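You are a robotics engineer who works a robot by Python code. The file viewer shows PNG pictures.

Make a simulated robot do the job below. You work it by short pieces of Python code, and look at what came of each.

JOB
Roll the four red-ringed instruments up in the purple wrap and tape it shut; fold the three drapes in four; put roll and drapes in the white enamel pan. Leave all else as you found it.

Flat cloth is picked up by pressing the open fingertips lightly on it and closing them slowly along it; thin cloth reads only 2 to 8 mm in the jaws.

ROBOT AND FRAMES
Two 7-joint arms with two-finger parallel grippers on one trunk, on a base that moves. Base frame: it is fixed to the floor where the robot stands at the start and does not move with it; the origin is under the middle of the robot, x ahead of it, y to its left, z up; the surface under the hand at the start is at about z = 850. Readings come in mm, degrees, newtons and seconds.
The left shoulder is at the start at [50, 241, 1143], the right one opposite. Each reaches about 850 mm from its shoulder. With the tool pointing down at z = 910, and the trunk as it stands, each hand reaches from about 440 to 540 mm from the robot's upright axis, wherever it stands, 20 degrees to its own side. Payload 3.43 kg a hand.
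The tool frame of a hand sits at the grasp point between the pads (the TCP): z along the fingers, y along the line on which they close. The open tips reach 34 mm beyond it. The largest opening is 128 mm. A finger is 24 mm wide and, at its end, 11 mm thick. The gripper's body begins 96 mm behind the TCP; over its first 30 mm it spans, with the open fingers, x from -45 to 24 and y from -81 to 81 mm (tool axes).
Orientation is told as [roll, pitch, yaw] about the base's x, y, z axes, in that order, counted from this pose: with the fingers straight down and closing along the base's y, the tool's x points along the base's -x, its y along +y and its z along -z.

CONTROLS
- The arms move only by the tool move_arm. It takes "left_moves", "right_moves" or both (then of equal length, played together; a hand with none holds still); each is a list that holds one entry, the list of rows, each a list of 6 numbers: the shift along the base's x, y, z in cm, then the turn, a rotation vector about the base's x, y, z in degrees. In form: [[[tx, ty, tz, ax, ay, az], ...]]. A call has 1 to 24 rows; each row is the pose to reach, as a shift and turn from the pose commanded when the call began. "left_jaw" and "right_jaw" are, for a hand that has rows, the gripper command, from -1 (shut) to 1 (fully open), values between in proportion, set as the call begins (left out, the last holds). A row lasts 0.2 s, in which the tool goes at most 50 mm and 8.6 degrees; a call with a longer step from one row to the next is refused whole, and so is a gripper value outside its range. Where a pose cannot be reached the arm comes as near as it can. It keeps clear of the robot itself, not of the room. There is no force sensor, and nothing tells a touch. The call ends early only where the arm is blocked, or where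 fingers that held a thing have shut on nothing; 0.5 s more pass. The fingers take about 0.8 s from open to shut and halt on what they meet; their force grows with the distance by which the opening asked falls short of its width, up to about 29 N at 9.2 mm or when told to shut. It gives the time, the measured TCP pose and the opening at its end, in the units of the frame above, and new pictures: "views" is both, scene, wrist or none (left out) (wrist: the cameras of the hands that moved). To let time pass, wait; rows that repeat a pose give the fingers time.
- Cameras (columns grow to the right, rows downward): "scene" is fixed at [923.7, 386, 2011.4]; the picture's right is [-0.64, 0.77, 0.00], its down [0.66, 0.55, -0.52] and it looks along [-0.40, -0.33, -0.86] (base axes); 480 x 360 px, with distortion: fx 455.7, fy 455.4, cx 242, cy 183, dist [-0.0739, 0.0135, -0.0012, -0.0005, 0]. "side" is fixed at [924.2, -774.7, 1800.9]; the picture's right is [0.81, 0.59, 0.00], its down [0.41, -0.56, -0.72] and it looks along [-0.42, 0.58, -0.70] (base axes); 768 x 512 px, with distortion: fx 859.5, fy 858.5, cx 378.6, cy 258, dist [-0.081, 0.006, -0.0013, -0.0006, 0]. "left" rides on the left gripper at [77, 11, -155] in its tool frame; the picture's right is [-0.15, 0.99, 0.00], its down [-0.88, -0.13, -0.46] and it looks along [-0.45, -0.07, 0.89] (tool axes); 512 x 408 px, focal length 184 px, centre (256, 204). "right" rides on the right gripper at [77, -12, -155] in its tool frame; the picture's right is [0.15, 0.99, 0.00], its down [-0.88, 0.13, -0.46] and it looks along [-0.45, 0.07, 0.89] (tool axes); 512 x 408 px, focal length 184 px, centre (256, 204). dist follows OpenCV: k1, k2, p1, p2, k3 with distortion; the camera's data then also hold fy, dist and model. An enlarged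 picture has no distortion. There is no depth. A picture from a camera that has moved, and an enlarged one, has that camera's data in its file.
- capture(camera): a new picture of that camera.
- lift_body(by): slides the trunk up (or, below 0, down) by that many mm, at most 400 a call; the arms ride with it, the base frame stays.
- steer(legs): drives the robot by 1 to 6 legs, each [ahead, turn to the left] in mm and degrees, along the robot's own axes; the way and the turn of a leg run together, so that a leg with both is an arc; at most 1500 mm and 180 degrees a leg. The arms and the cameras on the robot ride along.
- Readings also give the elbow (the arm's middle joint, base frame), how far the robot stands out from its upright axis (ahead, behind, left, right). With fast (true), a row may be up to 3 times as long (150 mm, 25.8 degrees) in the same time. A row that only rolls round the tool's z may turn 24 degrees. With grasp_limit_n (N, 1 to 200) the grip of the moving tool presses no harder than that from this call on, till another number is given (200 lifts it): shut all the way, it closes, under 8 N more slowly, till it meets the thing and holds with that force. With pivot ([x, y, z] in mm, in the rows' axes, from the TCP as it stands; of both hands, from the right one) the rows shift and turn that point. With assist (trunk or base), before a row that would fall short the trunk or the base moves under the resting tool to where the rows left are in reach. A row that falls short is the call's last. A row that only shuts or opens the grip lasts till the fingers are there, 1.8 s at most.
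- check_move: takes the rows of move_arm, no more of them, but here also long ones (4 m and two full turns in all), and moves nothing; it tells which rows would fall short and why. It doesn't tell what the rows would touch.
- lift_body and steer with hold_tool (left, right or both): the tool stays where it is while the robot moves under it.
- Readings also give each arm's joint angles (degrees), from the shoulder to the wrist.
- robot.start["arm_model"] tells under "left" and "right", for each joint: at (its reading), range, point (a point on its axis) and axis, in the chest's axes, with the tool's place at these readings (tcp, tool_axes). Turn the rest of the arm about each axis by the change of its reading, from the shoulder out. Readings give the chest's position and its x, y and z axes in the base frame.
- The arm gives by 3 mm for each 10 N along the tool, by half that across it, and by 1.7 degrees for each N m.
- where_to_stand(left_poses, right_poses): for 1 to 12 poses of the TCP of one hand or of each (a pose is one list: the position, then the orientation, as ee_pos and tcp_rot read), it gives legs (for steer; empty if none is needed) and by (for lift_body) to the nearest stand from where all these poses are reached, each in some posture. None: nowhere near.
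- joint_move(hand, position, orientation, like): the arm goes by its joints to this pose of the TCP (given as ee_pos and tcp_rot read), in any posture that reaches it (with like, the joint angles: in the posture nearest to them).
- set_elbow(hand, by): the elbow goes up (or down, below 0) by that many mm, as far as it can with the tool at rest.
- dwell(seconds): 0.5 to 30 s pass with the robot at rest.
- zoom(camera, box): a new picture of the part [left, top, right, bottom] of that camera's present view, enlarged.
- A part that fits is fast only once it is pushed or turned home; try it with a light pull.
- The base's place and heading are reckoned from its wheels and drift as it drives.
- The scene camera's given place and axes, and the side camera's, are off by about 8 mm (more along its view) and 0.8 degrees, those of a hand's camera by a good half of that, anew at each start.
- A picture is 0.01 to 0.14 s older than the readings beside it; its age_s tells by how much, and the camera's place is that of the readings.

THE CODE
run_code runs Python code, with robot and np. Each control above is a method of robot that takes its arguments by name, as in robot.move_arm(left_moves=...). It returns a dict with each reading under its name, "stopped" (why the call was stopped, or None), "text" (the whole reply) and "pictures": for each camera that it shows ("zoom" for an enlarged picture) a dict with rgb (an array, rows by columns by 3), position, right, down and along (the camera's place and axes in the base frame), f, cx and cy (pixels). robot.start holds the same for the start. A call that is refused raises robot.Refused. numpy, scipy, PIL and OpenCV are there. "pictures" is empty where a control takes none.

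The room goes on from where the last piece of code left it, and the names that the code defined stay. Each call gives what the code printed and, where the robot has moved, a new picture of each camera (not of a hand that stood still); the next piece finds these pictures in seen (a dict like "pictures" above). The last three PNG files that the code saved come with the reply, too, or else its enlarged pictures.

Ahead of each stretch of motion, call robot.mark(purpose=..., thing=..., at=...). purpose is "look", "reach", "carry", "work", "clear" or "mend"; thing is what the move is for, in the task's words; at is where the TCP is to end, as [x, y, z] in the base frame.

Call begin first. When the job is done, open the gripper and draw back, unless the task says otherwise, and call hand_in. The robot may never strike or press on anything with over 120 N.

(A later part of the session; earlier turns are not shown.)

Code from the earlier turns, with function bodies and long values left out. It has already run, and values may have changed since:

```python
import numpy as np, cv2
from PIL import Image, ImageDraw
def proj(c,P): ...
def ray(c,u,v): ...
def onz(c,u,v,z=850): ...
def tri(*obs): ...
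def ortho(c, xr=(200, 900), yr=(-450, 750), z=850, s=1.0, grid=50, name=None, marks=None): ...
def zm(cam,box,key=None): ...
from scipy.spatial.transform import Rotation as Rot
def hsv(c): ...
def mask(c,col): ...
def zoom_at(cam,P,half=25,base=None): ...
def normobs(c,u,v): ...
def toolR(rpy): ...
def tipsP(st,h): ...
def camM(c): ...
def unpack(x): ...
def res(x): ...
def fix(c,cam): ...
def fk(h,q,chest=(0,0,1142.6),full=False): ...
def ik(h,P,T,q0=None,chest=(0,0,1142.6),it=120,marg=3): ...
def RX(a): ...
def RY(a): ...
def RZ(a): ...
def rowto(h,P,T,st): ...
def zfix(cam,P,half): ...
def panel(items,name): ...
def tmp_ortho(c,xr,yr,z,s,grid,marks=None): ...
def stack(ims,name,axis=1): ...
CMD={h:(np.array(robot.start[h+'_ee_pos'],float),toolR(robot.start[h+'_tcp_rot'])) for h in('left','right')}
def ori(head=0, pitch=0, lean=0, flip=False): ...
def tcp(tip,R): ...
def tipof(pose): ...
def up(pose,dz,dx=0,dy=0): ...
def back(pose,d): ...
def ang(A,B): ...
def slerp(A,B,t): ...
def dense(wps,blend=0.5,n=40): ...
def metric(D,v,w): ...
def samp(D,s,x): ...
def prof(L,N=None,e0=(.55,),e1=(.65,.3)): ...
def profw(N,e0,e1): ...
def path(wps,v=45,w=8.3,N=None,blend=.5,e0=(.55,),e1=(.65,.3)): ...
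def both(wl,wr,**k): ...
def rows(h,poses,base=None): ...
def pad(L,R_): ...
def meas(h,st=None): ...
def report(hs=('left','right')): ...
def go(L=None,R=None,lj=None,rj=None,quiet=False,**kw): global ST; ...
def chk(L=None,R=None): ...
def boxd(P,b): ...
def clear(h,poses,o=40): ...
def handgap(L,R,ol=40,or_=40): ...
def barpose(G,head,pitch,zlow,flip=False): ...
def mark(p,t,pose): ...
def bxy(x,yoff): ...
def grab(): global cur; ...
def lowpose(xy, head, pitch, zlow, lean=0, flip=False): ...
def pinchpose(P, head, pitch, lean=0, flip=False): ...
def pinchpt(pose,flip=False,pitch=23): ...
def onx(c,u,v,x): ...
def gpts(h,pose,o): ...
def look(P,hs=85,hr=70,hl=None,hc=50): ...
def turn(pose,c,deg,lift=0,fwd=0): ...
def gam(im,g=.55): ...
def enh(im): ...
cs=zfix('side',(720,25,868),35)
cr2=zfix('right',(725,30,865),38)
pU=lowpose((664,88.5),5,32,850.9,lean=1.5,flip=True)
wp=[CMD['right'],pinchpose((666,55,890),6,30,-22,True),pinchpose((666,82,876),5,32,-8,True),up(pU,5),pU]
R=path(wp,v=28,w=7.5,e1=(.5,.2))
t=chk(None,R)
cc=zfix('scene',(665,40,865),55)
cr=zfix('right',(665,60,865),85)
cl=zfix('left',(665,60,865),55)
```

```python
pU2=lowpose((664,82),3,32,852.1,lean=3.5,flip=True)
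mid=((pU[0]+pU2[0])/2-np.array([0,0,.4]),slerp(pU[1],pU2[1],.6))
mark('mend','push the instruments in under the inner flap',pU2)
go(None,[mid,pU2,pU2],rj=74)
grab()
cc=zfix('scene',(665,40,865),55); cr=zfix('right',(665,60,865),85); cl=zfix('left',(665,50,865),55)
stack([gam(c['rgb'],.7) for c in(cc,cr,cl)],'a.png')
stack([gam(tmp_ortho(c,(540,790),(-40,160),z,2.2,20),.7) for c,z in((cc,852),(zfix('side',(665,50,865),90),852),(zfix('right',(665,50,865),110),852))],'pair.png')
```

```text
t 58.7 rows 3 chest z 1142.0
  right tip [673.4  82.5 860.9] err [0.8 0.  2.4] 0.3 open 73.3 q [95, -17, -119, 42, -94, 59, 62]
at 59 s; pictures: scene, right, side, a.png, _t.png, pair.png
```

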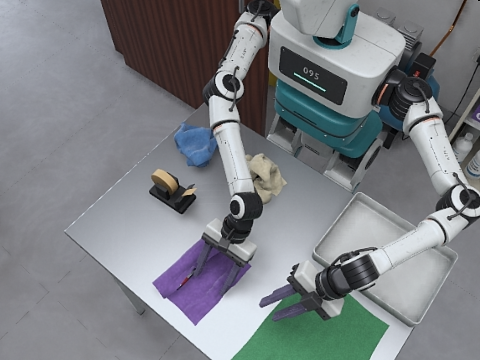

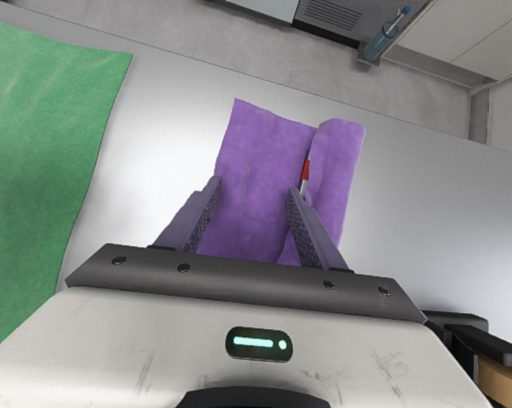

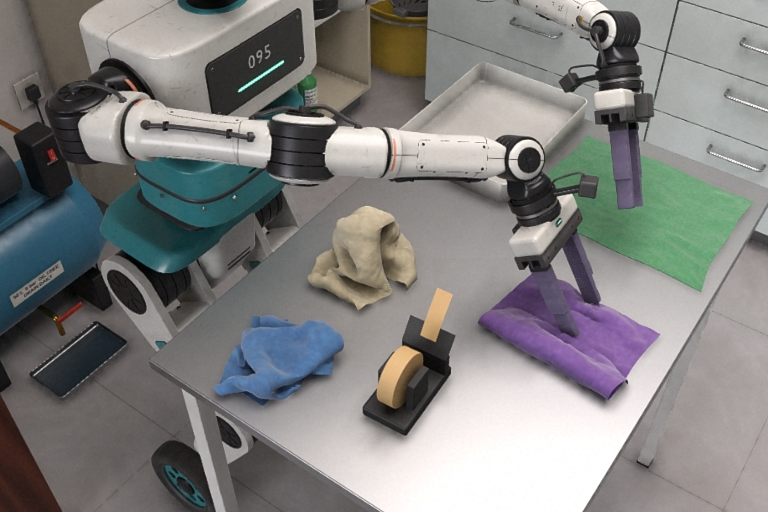

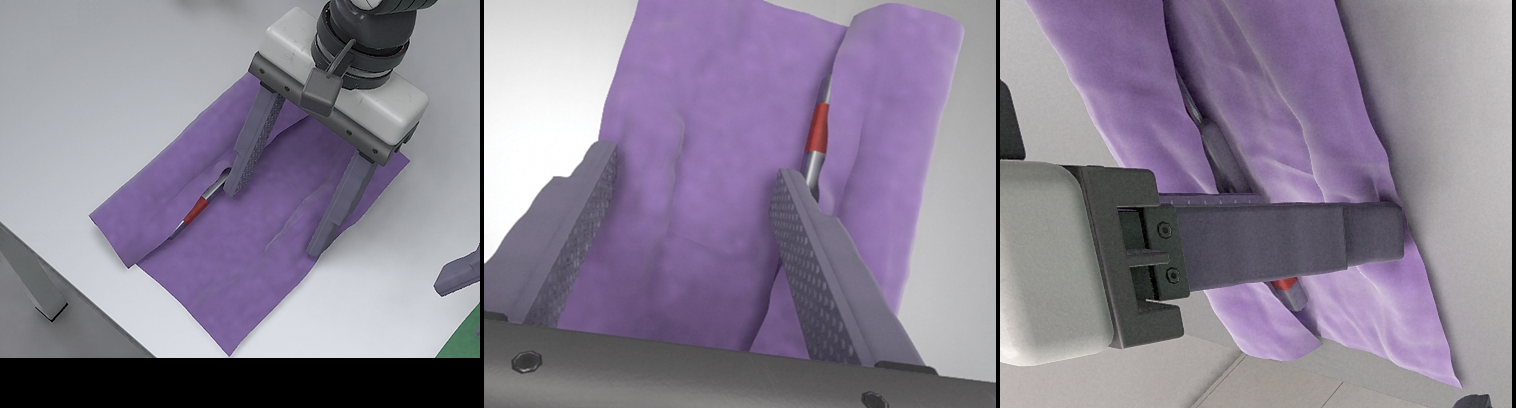

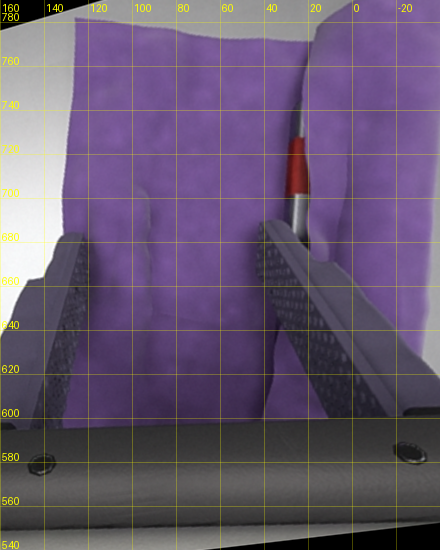

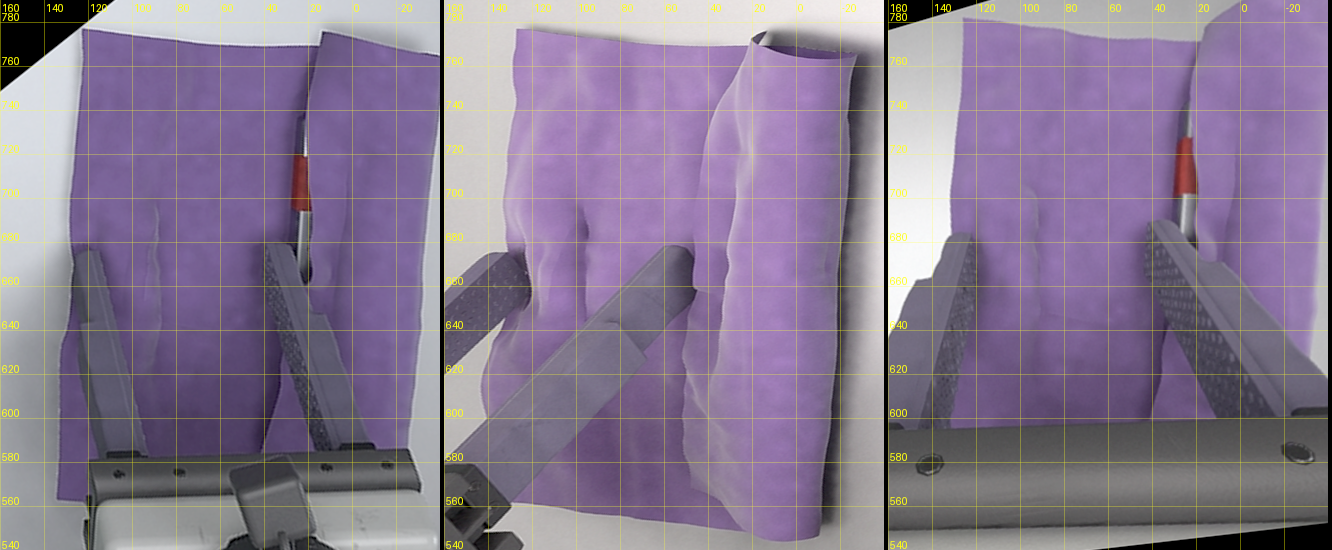

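```python
pQ=lowpose((664,111),6,33,850.4,flip=True)
mark('reach','free edge of the purple wrap',pQ)
go(None,[up(pU2,8)],quiet=True)
R=path([CMD['right'],up(pQ,10,0,-8),up(pQ,7),pQ],N=5,e0=(.7,),e1=(.5,.35))
t=chk(None,R); assert 'every row' in t
go(None,R,rj=25)
grab(); cr=zfix('right',(665,100,855),45)
Image.fromarray(cr['rgb']).save('a.png')
```

```text
chk 5 every row is in reach
t 61.1 rows 5 chest z 1142.1
  right tip [672.4 111.4 858.6] err [ 0.1 -0.4  1.6] 0.2 open 33.3 q [94, -18, -117, 40, -95, 55, 60]
at 62 s; pictures: scene, right, side, a.png
```

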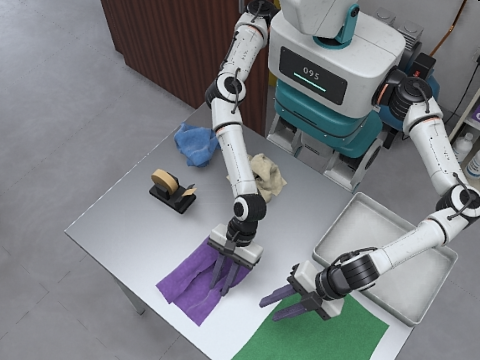

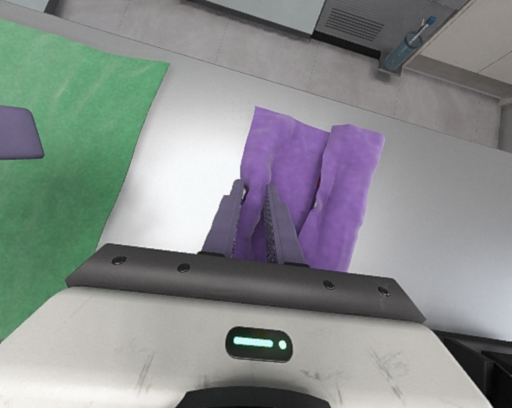

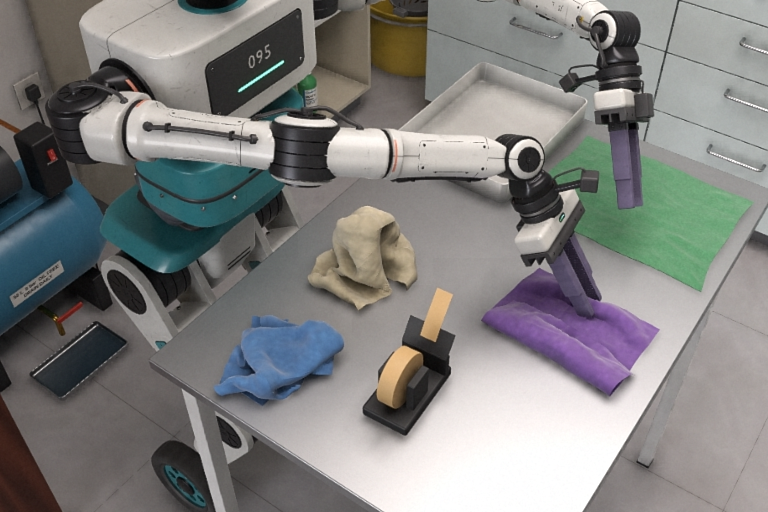

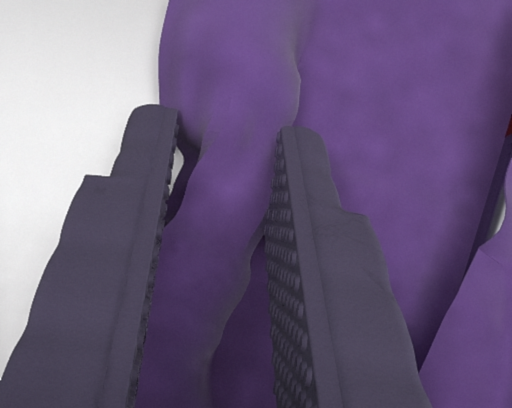

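```python
mark('work','pinch the free edge of the purple wrap',pQ)
go(None,[pQ],rj=0,grasp_limit_n=9)
grab(); cr=zfix('right',(665,100,855),45); cl=zfix('left',(665,80,860),45); cc=zfix('scene',(665,50,865),55)
stack([gam(c['rgb'],.7) for c in(cc,cr,cl)],'a.png')
stack([gam(tmp_ortho(c,(540,790),(-40,160),z,2.2,20),.7) for c,z in((cc,852),(zfix('side',(665,50,865),90),852))],'pair.png')
```

```text
t 63.1 rows 1 chest z 1142.0
  right tip [672.7 111.6 858.6] err [ 0.2 -0.2  1.5] 0.4 open 2.2 q [94, -18, -117, 41, -95, 55, 61]
at 63 s; pictures: scene, right, side, a.png, _t.png, pair.png
```

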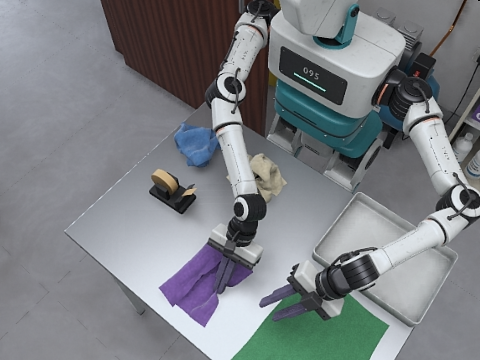

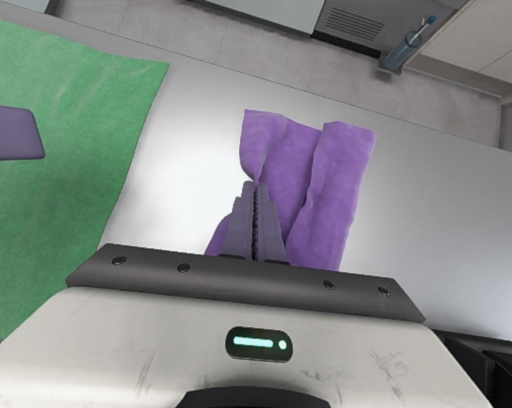

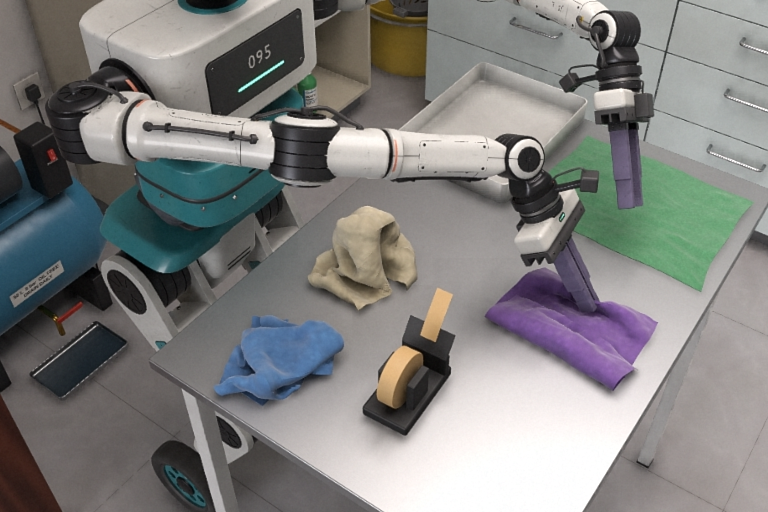

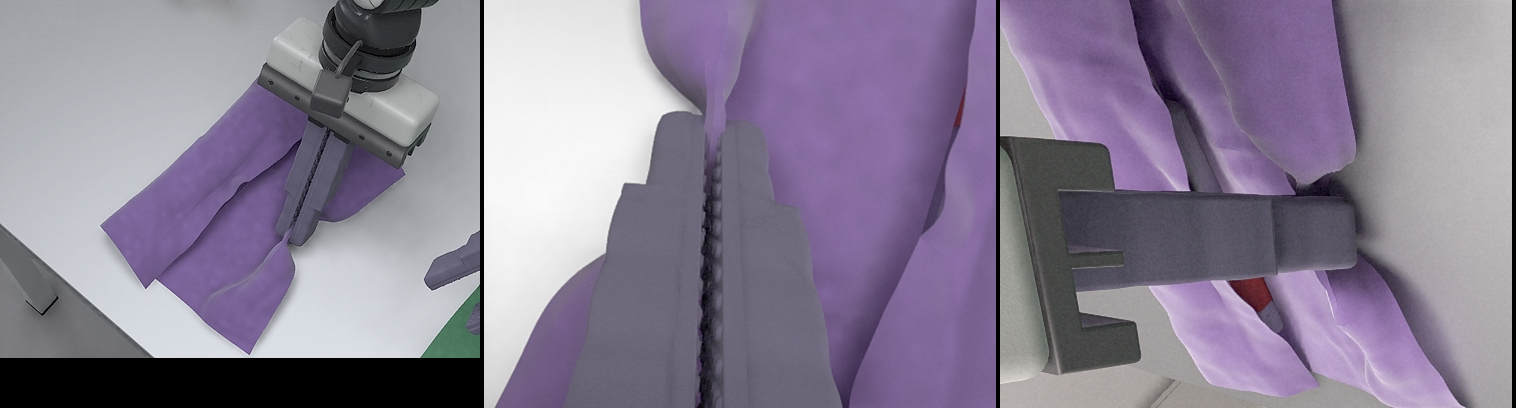

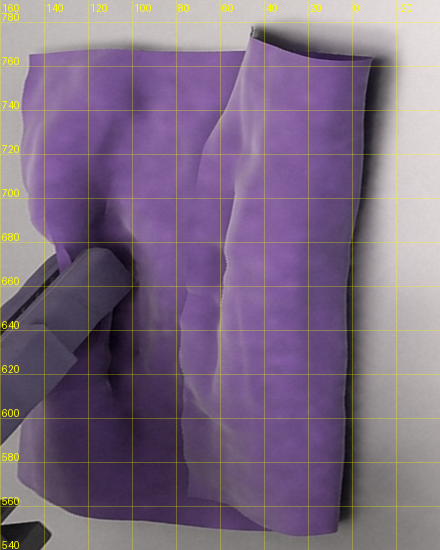

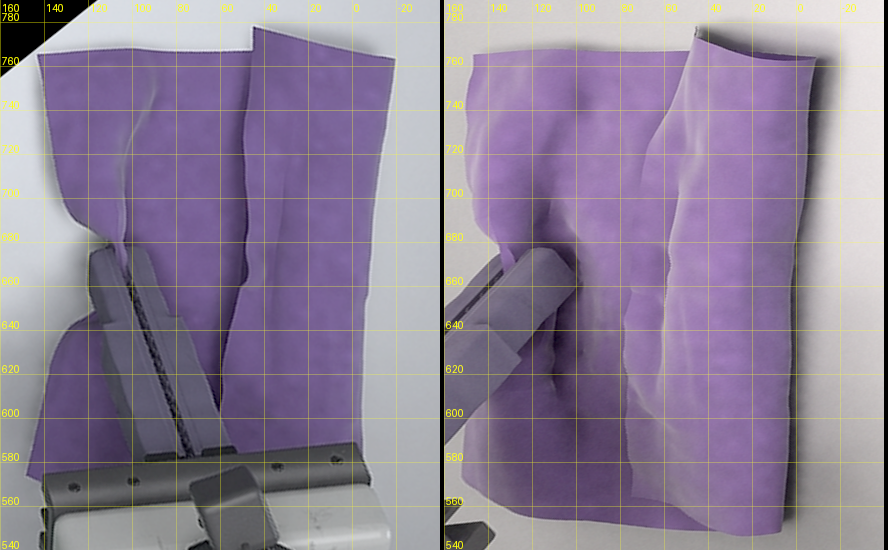

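```python
wp=[CMD['right'],pinchpose((666,102,882),6,33,-6,True),pinchpose((666,74,905),5,32,-14,True),pinchpose((666,42,906),4,30,-25,True),pinchpose((666,19,889),2,28,-35,True)]
R=path(wp,v=24,w=6.5)
pL1=tcp((718,100,900),ori(-4,21,30))
L=path([CMD['left'],tcp((700,200,930),ori(-3,24,30)),pL1],N=len(R)-3,e0=(.3,.6)); L=[CMD['left']]*3+L
t=chk(L,R); clear('right',R,2); handgap(L,R,20,2); assert 'every row' in t
```

```text
chk 8 every row is in reach
right clear {'fing-table': (11.1, 0), 'body-disp': (9.9, 7), 'body-tape': (14.5, 7), 'wrist-tape': (27.6, 7)}
handgap (np.float64(60.6), 7, 'fing', 'fing')
at 63 s; pictures: scene, side
```

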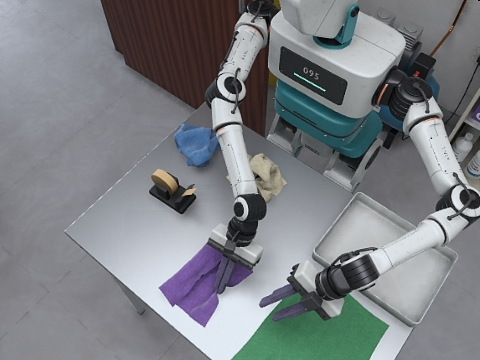

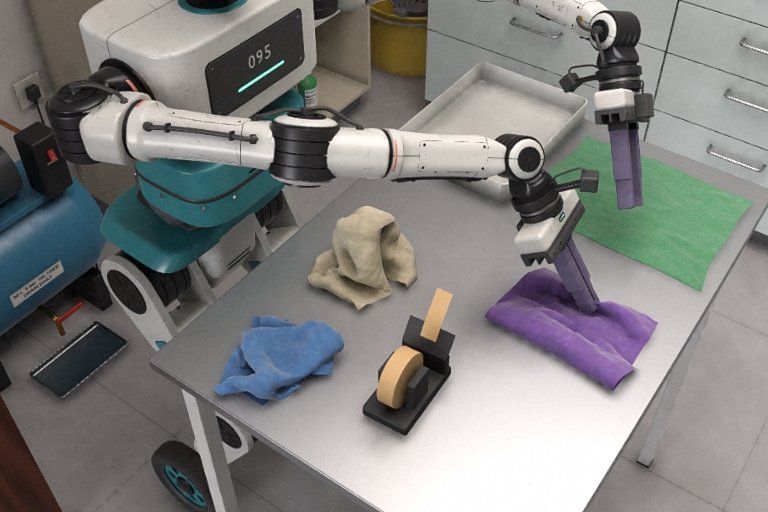

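```python
wp[-1]=pinchpose((666,19,889),2,26,-33,True)
R=path(wp,v=24,w=6.5)
L=path([CMD['left'],tcp((700,200,930),ori(-3,24,30)),pL1],N=len(R)-2,e0=(.3,.6)); L=[CMD['left']]*2+L
clear('right',R,2); handgap(L,R,20,2)
mark('work','roll the outer flap over the bundle',R[-1])
go(L,R,lj=0,grasp_limit_n=20)
grab()
cc=zfix('scene',(665,30,865),55); cr=zfix('right',(665,30,865),85); cl=zfix('left',(665,40,865),75)
stack([gam(c['rgb'],.7) for c in(cc,cr,cl)],'a.png')
stack([gam(tmp_ortho(c,(540,790),(-40,120),z,2.2,20),.7) for c,z in((cc,852),(zfix('side',(665,30,865),90),852),(zfix('right',(665,30,865),100),852))],'pair.png')
```

```text
right clear {'fing-table': (10.7, 0), 'body-disp': (17.1, 7), 'body-tape': (22.6, 7)}
handgap (np.float64(59.8), 7, 'fing', 'fing')
t 65.7 rows 8 chest z 1142.0
  left tip [718.2  99.9 899.8] err [ 0.  -0.2 -0.2] 0.4 open 0.0 q [84, 21, -81, 44, -77, 61, -160]
  right tip [673.6  16.5 892.2] err [ 0.3 -0.8  0.2] 0.2 open 1.9 q [92, 20, -103, 69, -82, 38, 53]
at 68 s; pictures: scene, right, left, side, a.png, _t.png, pair.png
```

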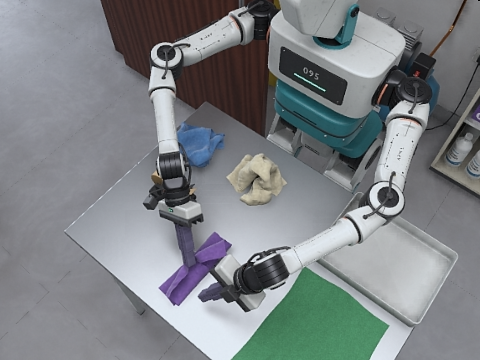

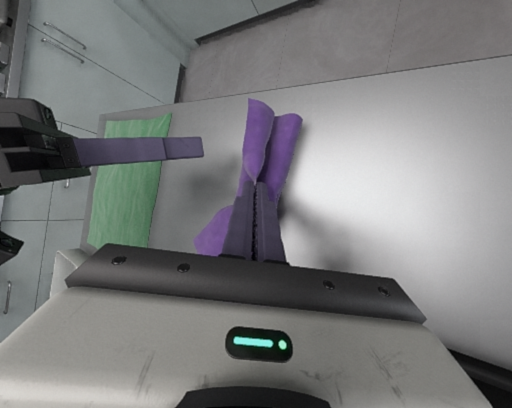

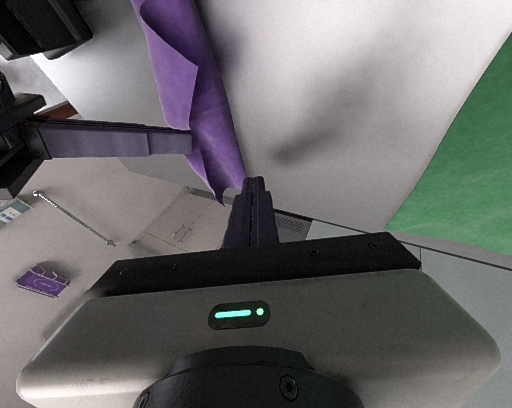

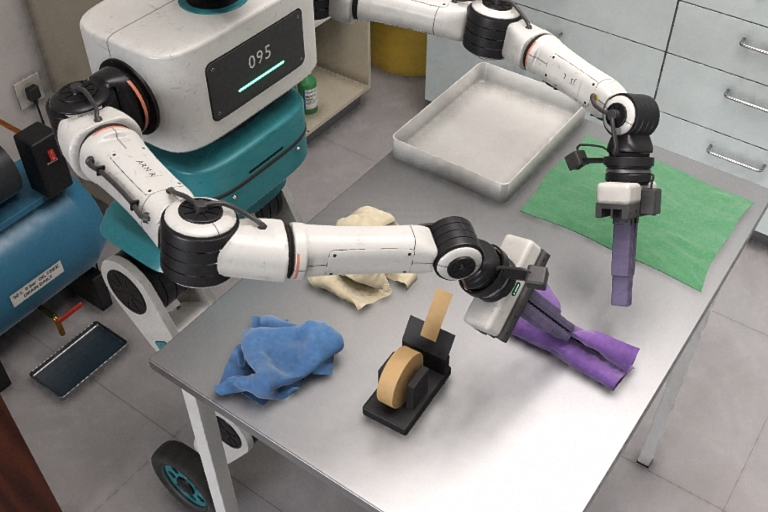

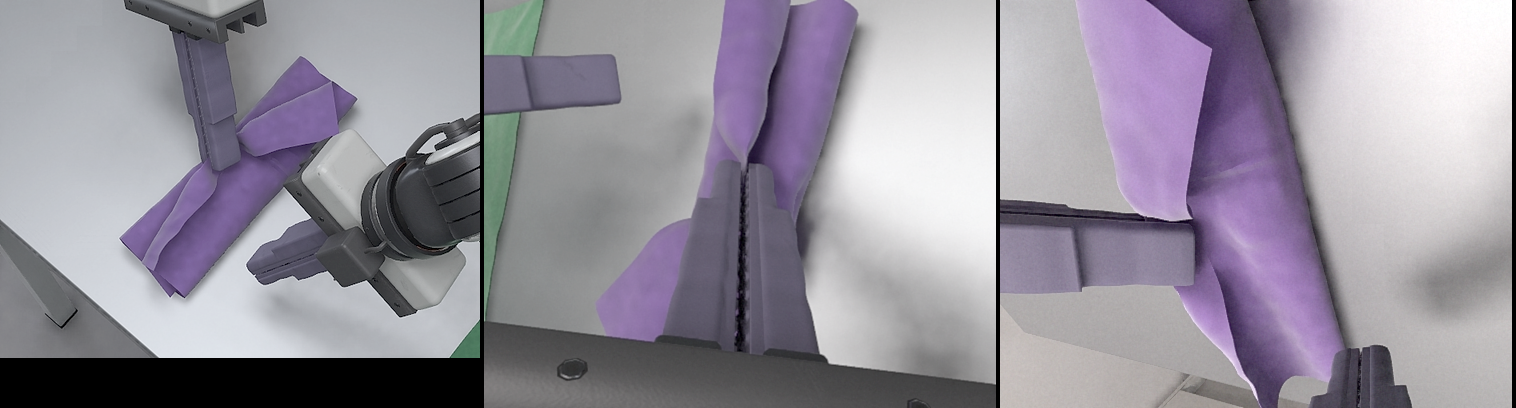

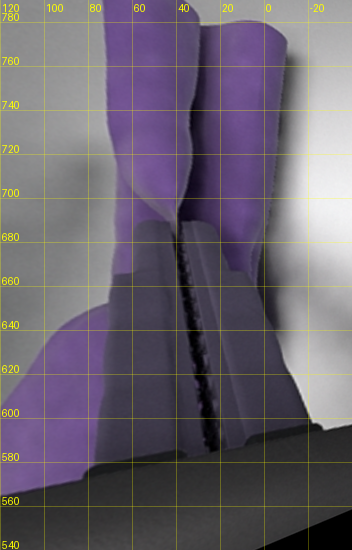

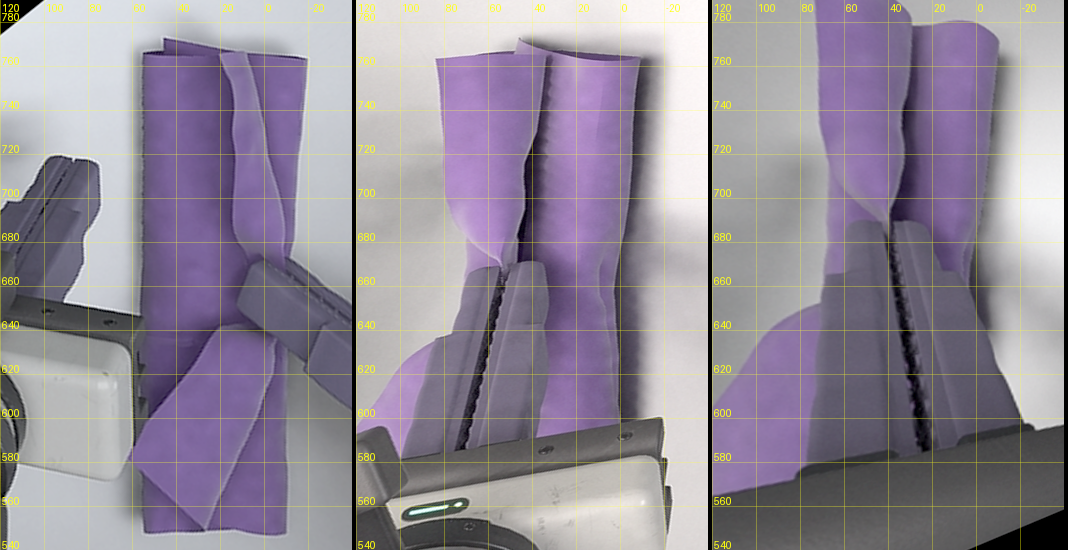

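```python
pLp=tcp((720,22,885.5),ori(-4,21,24))
F=gpts('left',pLp,0)['fing']; print('lowest',F[np.argmin(F[:,2])])
L=path([CMD['left'],tcp((719,62,887),ori(-4,21,28)),up(pLp,3,0,10),pLp],v=28,e1=(.5,.3))
t=chk(L,None); handgap(L,[CMD['right']],0,2); assert 'every row' in t
mark('work','smooth the outer flap onto the roll',pLp)
go(L,None)
p0=CMD['right']
mark('clear','hem of the wrap',back(p0,60))
go(rj=14,quiet=True)
pR1=tcp((650,-35,1000),ori(2,18,-20,True))
R=path([p0,up(back(p0,35),0,8,-4),pR1],v=40)
clear('right',R,14); handgap([pLp],R,0,14); t=chk(None,R); assert 'every row' in t
go(None,R)
grab()
cc=zfix('scene',(665,30,865),55); cr=zfix('right',(665,20,865),65); cl=zfix('left',(665,20,865),85)
stack([gam(c['rgb'],.7) for c in(cc,cr,cl)],'a.png'); Image.fromarray(zfix('side',(665,20,865),75)['rgb']).save('b.png')
```

```text
lowest [709.40329395  31.0611248  877.09727198]
chk 5 every row is in reach
handgap (np.float64(1.5), 4, 'body', 'body')
t 69.8 rows 5 chest z 1142.0
  left tip [720.1  22.4 885.7] err [0.2 0.5 0.2] 0.2 open 0.0 q [86, 7, -85, 36, -83, 60, -154]
right clear {'body-disp': (21.1, 0), 'body-tape': (25.6, 0)}
handgap (np.float64(15.4), 0, 'fing', 'fing')
chk 5 every row is in reach
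t 73.4 rows 5 chest z 1141.7
  right tip [650.2 -35.9 998.8] err [ 0.2 -0.9 -1.2] 0.1 open 14.1 q [106, 18, -101, 63, -71, 66, 44]
at 73 s; pictures: scene, right, left, side, a.png, b.png
```

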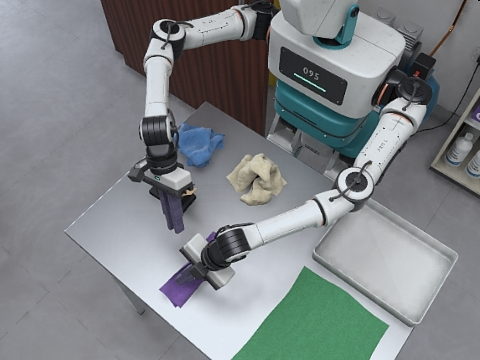

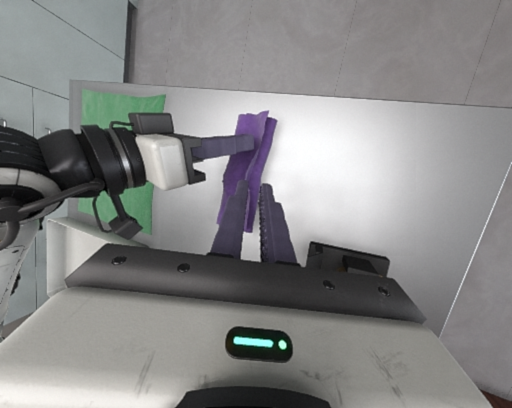

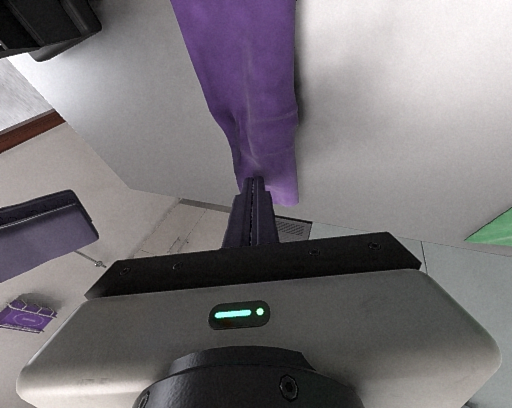

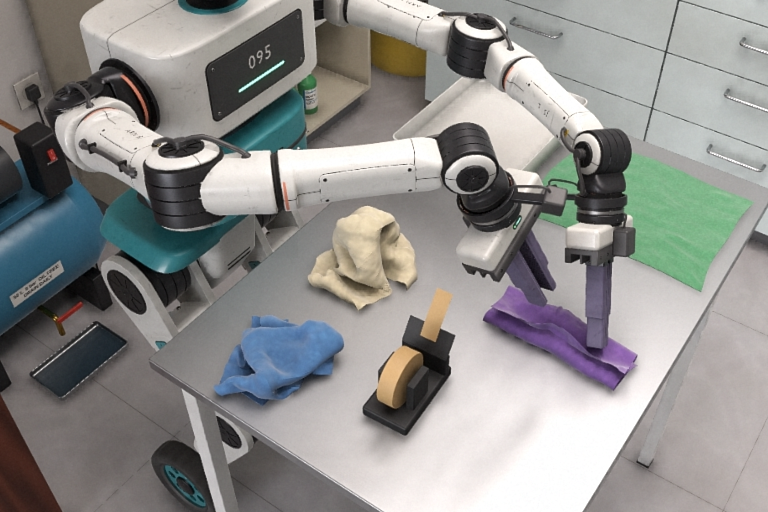

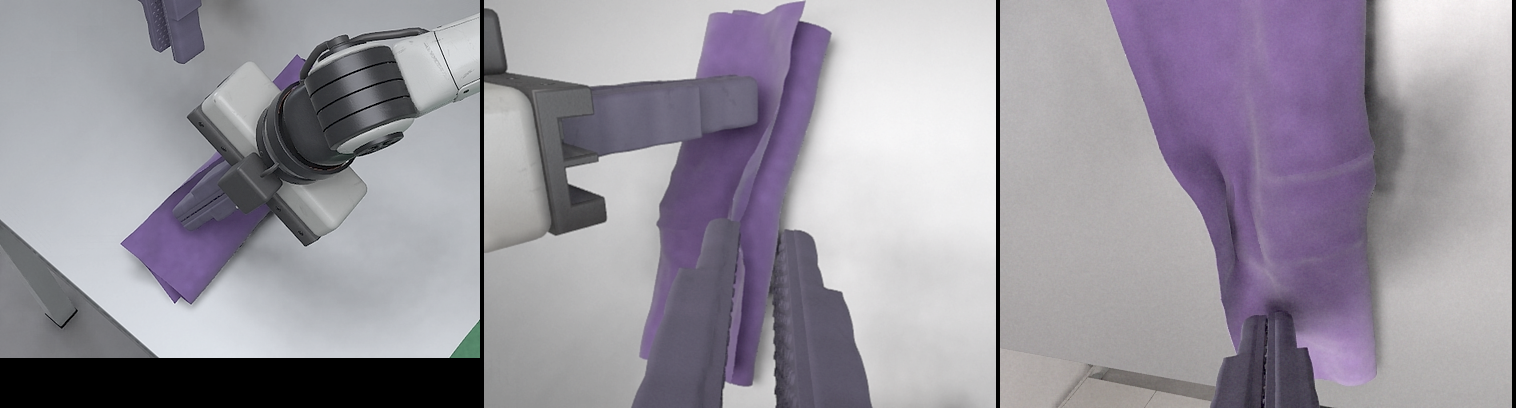

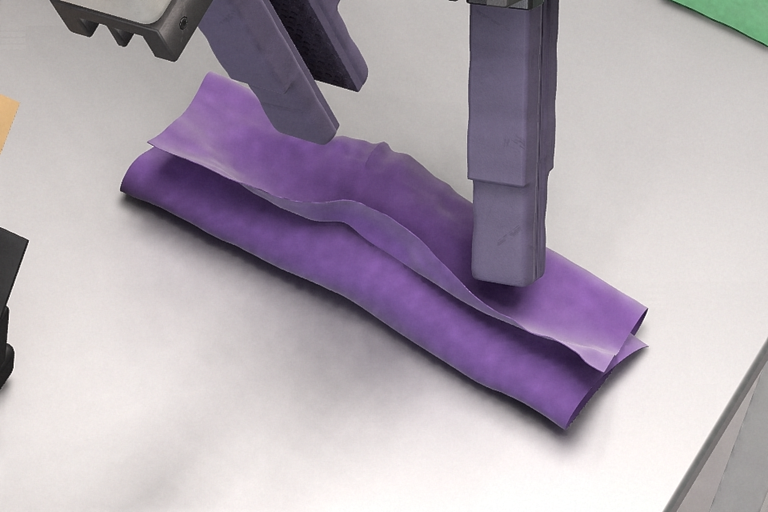

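```python
cs=zfix('side',(665,20,865),75); cr=zfix('right',(665,20,865),75); cl=zfix('left',(640,20,865),130); cc=zfix('scene',(665,30,865),55)
stack([gam(tmp_ortho(c,(540,790),(-40,100),z,2.6,20),.7) for c,z in((cc,852),(cs,852),(cr,852),(cl,852))],'pair.png')
print([c['position'].round(0) for c in(cc,cs,cr,cl)])
ct=zfix('side',(530,-105,945),32); Image.fromarray(ct['rgb']).save('b.png')
```

```text
[array([ 920.,  386., 2011.]), array([ 924., -776., 1800.]), array([ 670.,  -96., 1194.]), array([ 584.,  107., 1021.])]
at 73 s; pictures: _t.png, pair.png, b.png
```

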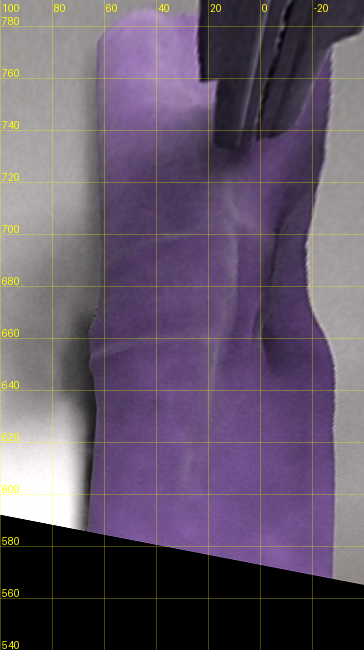

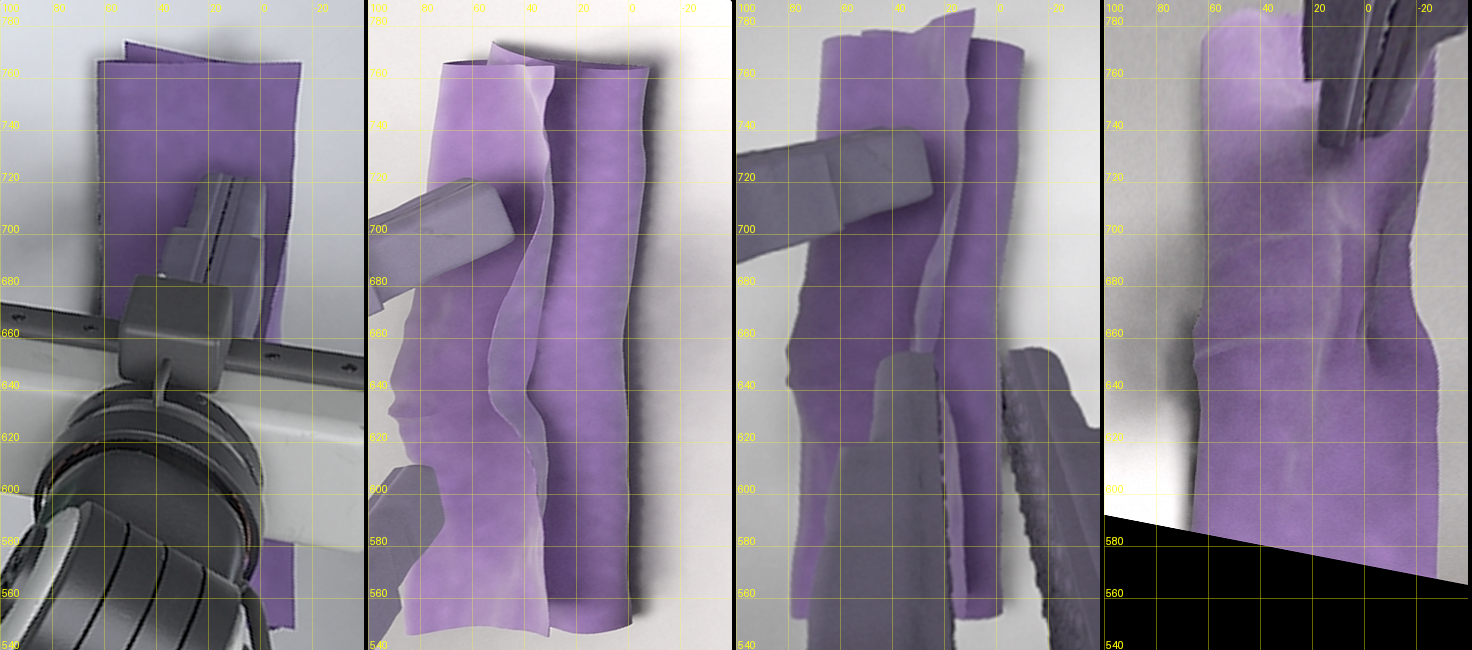

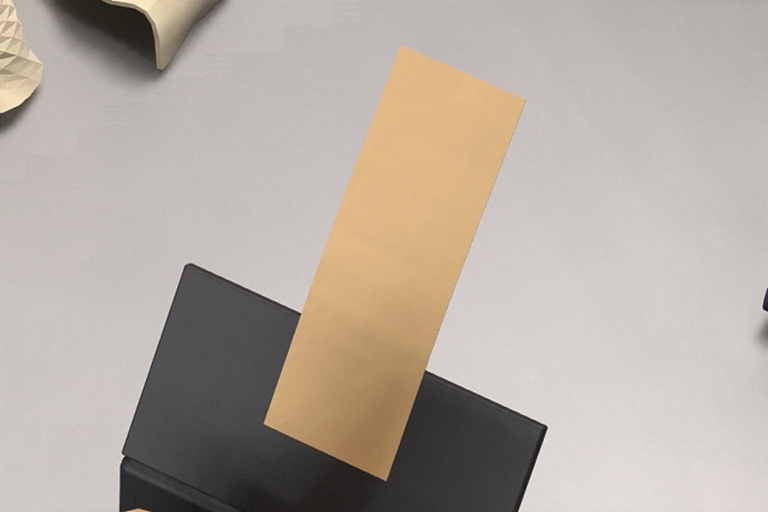

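```python
ct=zfix('side',(530,-105,945),32)
Ttop=np.array([530.1,-84.8,973.5]); Tlow=np.array([533.1,-127.8,918.5])
print(proj(ct,[Ttop,Tlow]).round(0),'seen',(464,73),(326,452))
u=(Ttop-Tlow)/np.linalg.norm(Ttop-Tlow); w=np.array([22.8,2.1,-.5]); w-=u*(w@u); w/=np.linalg.norm(w); n=np.cross(w,u); print(u,w,n)
SK=20
zt_=-u*np.cos(np.radians(SK))+w*np.sin(np.radians(SK)); yt=-n if n[2]>0 else n; xt=np.cross(yt,zt_)
RT=np.stack([xt,yt,zt_],1); print(RT.round(2))
gT=tcp(Ttop-u*15+w*1.5,RT)
preT=(gT[0]+u*45,RT)
pR2=tcp((685,-75,935),ori(0,14,-20,True))
R=path([CMD['right'],tcp((670,-70,985),ori(0,16,-20,True)),pR2],v=35)
L=[CMD['left']]*1+path([CMD['left'],up(pLp,55,-8,25),tcp((590,10,1020),slerp(pLp[1],RT,.6)),preT,(gT[0]+u*20,RT)],v=42)
t=chk(L,R); handgap(L,R,24,14); clear('left',L,24); clear('right',R,14)
chk(L+[gT],R)
```

```text
[[462.  72.]
 [323. 455.]] seen (464, 73) (326, 452)
[-0.04293168  0.61535409  0.78708082] [ 0.99540363  0.09384903 -0.01907813] [ 0.08560657 -0.78264404  0.61655479]
[[-0.92 -0.09  0.38]
 [-0.3   0.78 -0.55]
 [-0.25 -0.62 -0.75]]
chk 11 every row is in reach
handgap (np.float64(36.0), 0, 'body', 'fing')
left clear {'fing-table': (21.9, 0), 'fing-tape': (5.8, 10)}
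right clear {}
chk 12 every row is in reach
at 73 s; pictures: scene, side, 390_zoom.png
```

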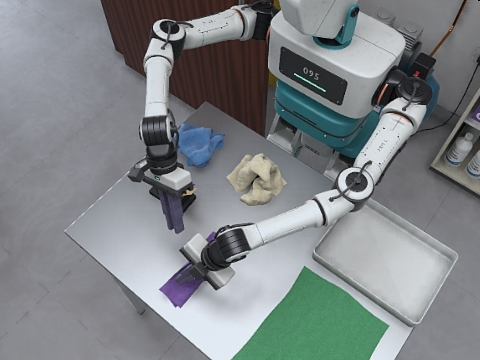

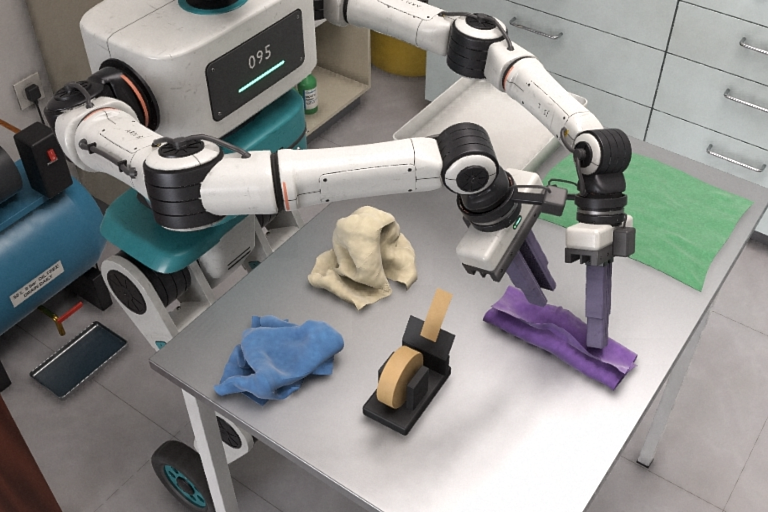

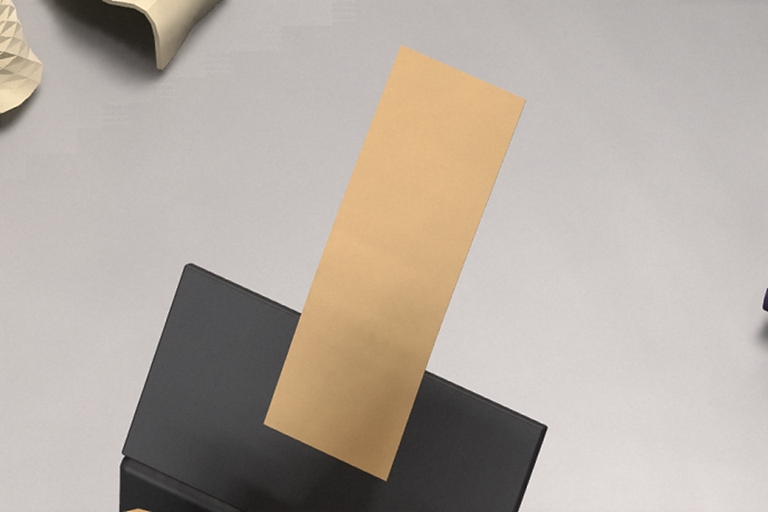

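```python
mark('reach','tape',gT)
go(L,R,lj=24,rj=0)
grab()
cl=fix(zm('left',[196,120,316,240]),'left'); cs=zfix('side',(540,-80,965),50); cr=zfix('right',(665,20,865),85)
stack([cl['rgb'],cs['rgb'][:408],gam(cr['rgb'],.7)],'a.png')
print(proj(cl,[Ttop+w*11.5,Ttop-w*11.5]).round(0))
```

```text
t 76.8 rows 11 chest z 1142.9
  left tip [531.1 -82.1 977.5] err [-0.2 -0.5  0.1] 0.2 open 24.1 q [97, 25, -92, 101, -101, 51, -85]
  right tip [685.1 -75.6 935.2] err [ 0.1 -0.5  0.2] 0.3 open 0.0 q [98, 15, -100, 46, -69, 67, 32]
[[256. 238.]
 [247. 187.]]
at 77 s; pictures: scene, right, left, side, a.png
```

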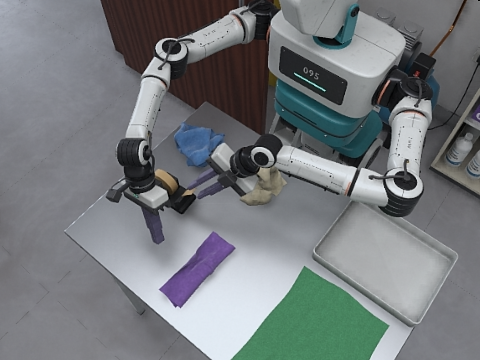

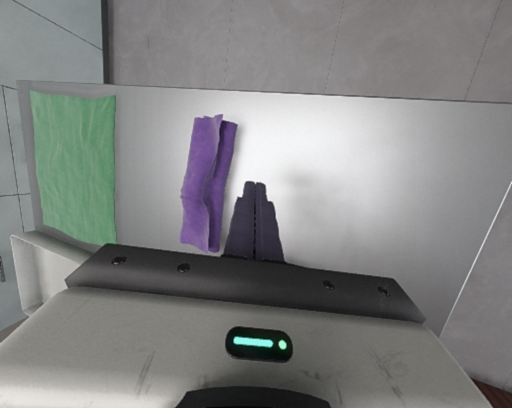

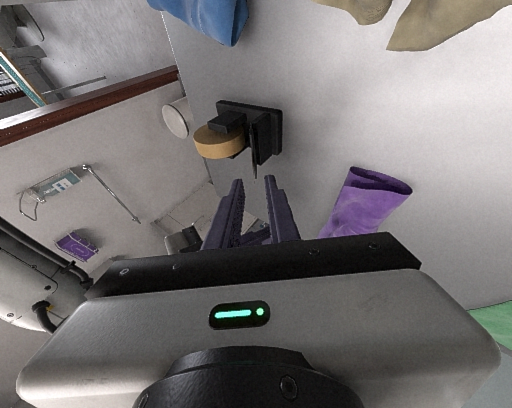

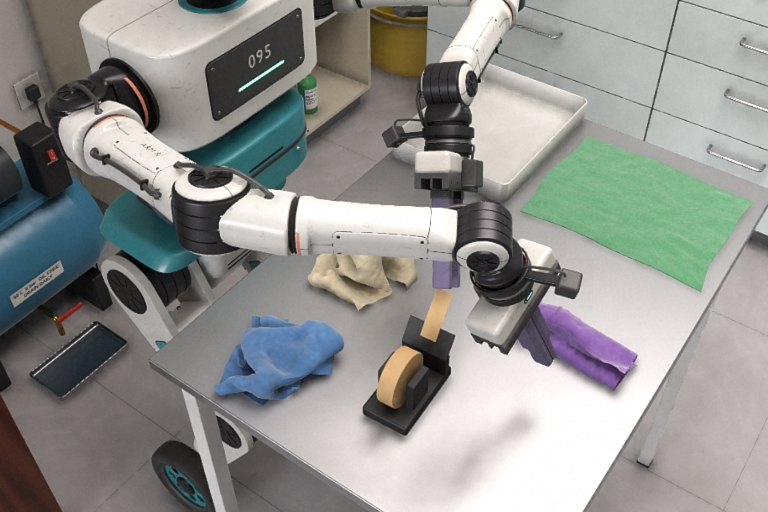

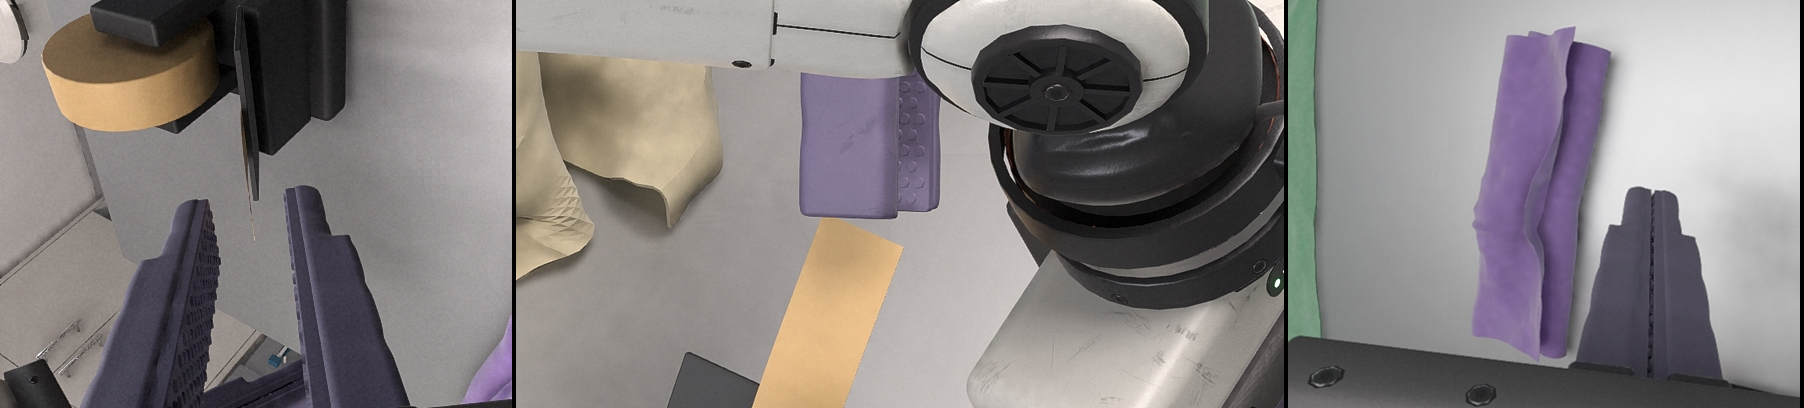

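```python
go([(gT[0]+u*8,RT),gT],None,quiet=True)
go(lj=0,grasp_limit_n=20)
mark('work','peel the tape off the dispenser',up(gT,60,0,-10))
tipg=tipof(gT)
def about(pose,P,Q,d): return (np.array(P)+Q@(pose[0]-np.array(P))+np.array(d),Q@pose[1])
L=[about(gT,tipg,Rot.from_rotvec(w*np.radians(a)).as_matrix(),n*dn+u*du) for a,dn,du in[(2,4,0.5),(5,10,2),(8,18,6),(10,26,14),(10,32,28)]]
go(L,None)
grab()
cl=fix(zm('left',[176,90,336,230]),'left'); cs=zfix('side',(535,-100,965),60); cc=zfix('scene',(535,-100,965),40)
stack([cl['rgb'],cs['rgb'],cc['rgb']],'a.png')
```

```text
t 78.7 rows 1 chest z 1142.9
  left tip [532.4 -93.6 962.2] err [0.1 0.3 0.5] 0.2 open 1.5 q [96, 23, -93, 100, -104, 50, -83]
t 80.3 rows 5 chest z 1142.9
  left tip [ 533.8 -101.5 1003.7] err [0.1 0.3 0.3] 0.2 open 1.5 q [104, 14, -91, 90, -94, 63, -89]
at 80 s; pictures: scene, left, side, a.png
```

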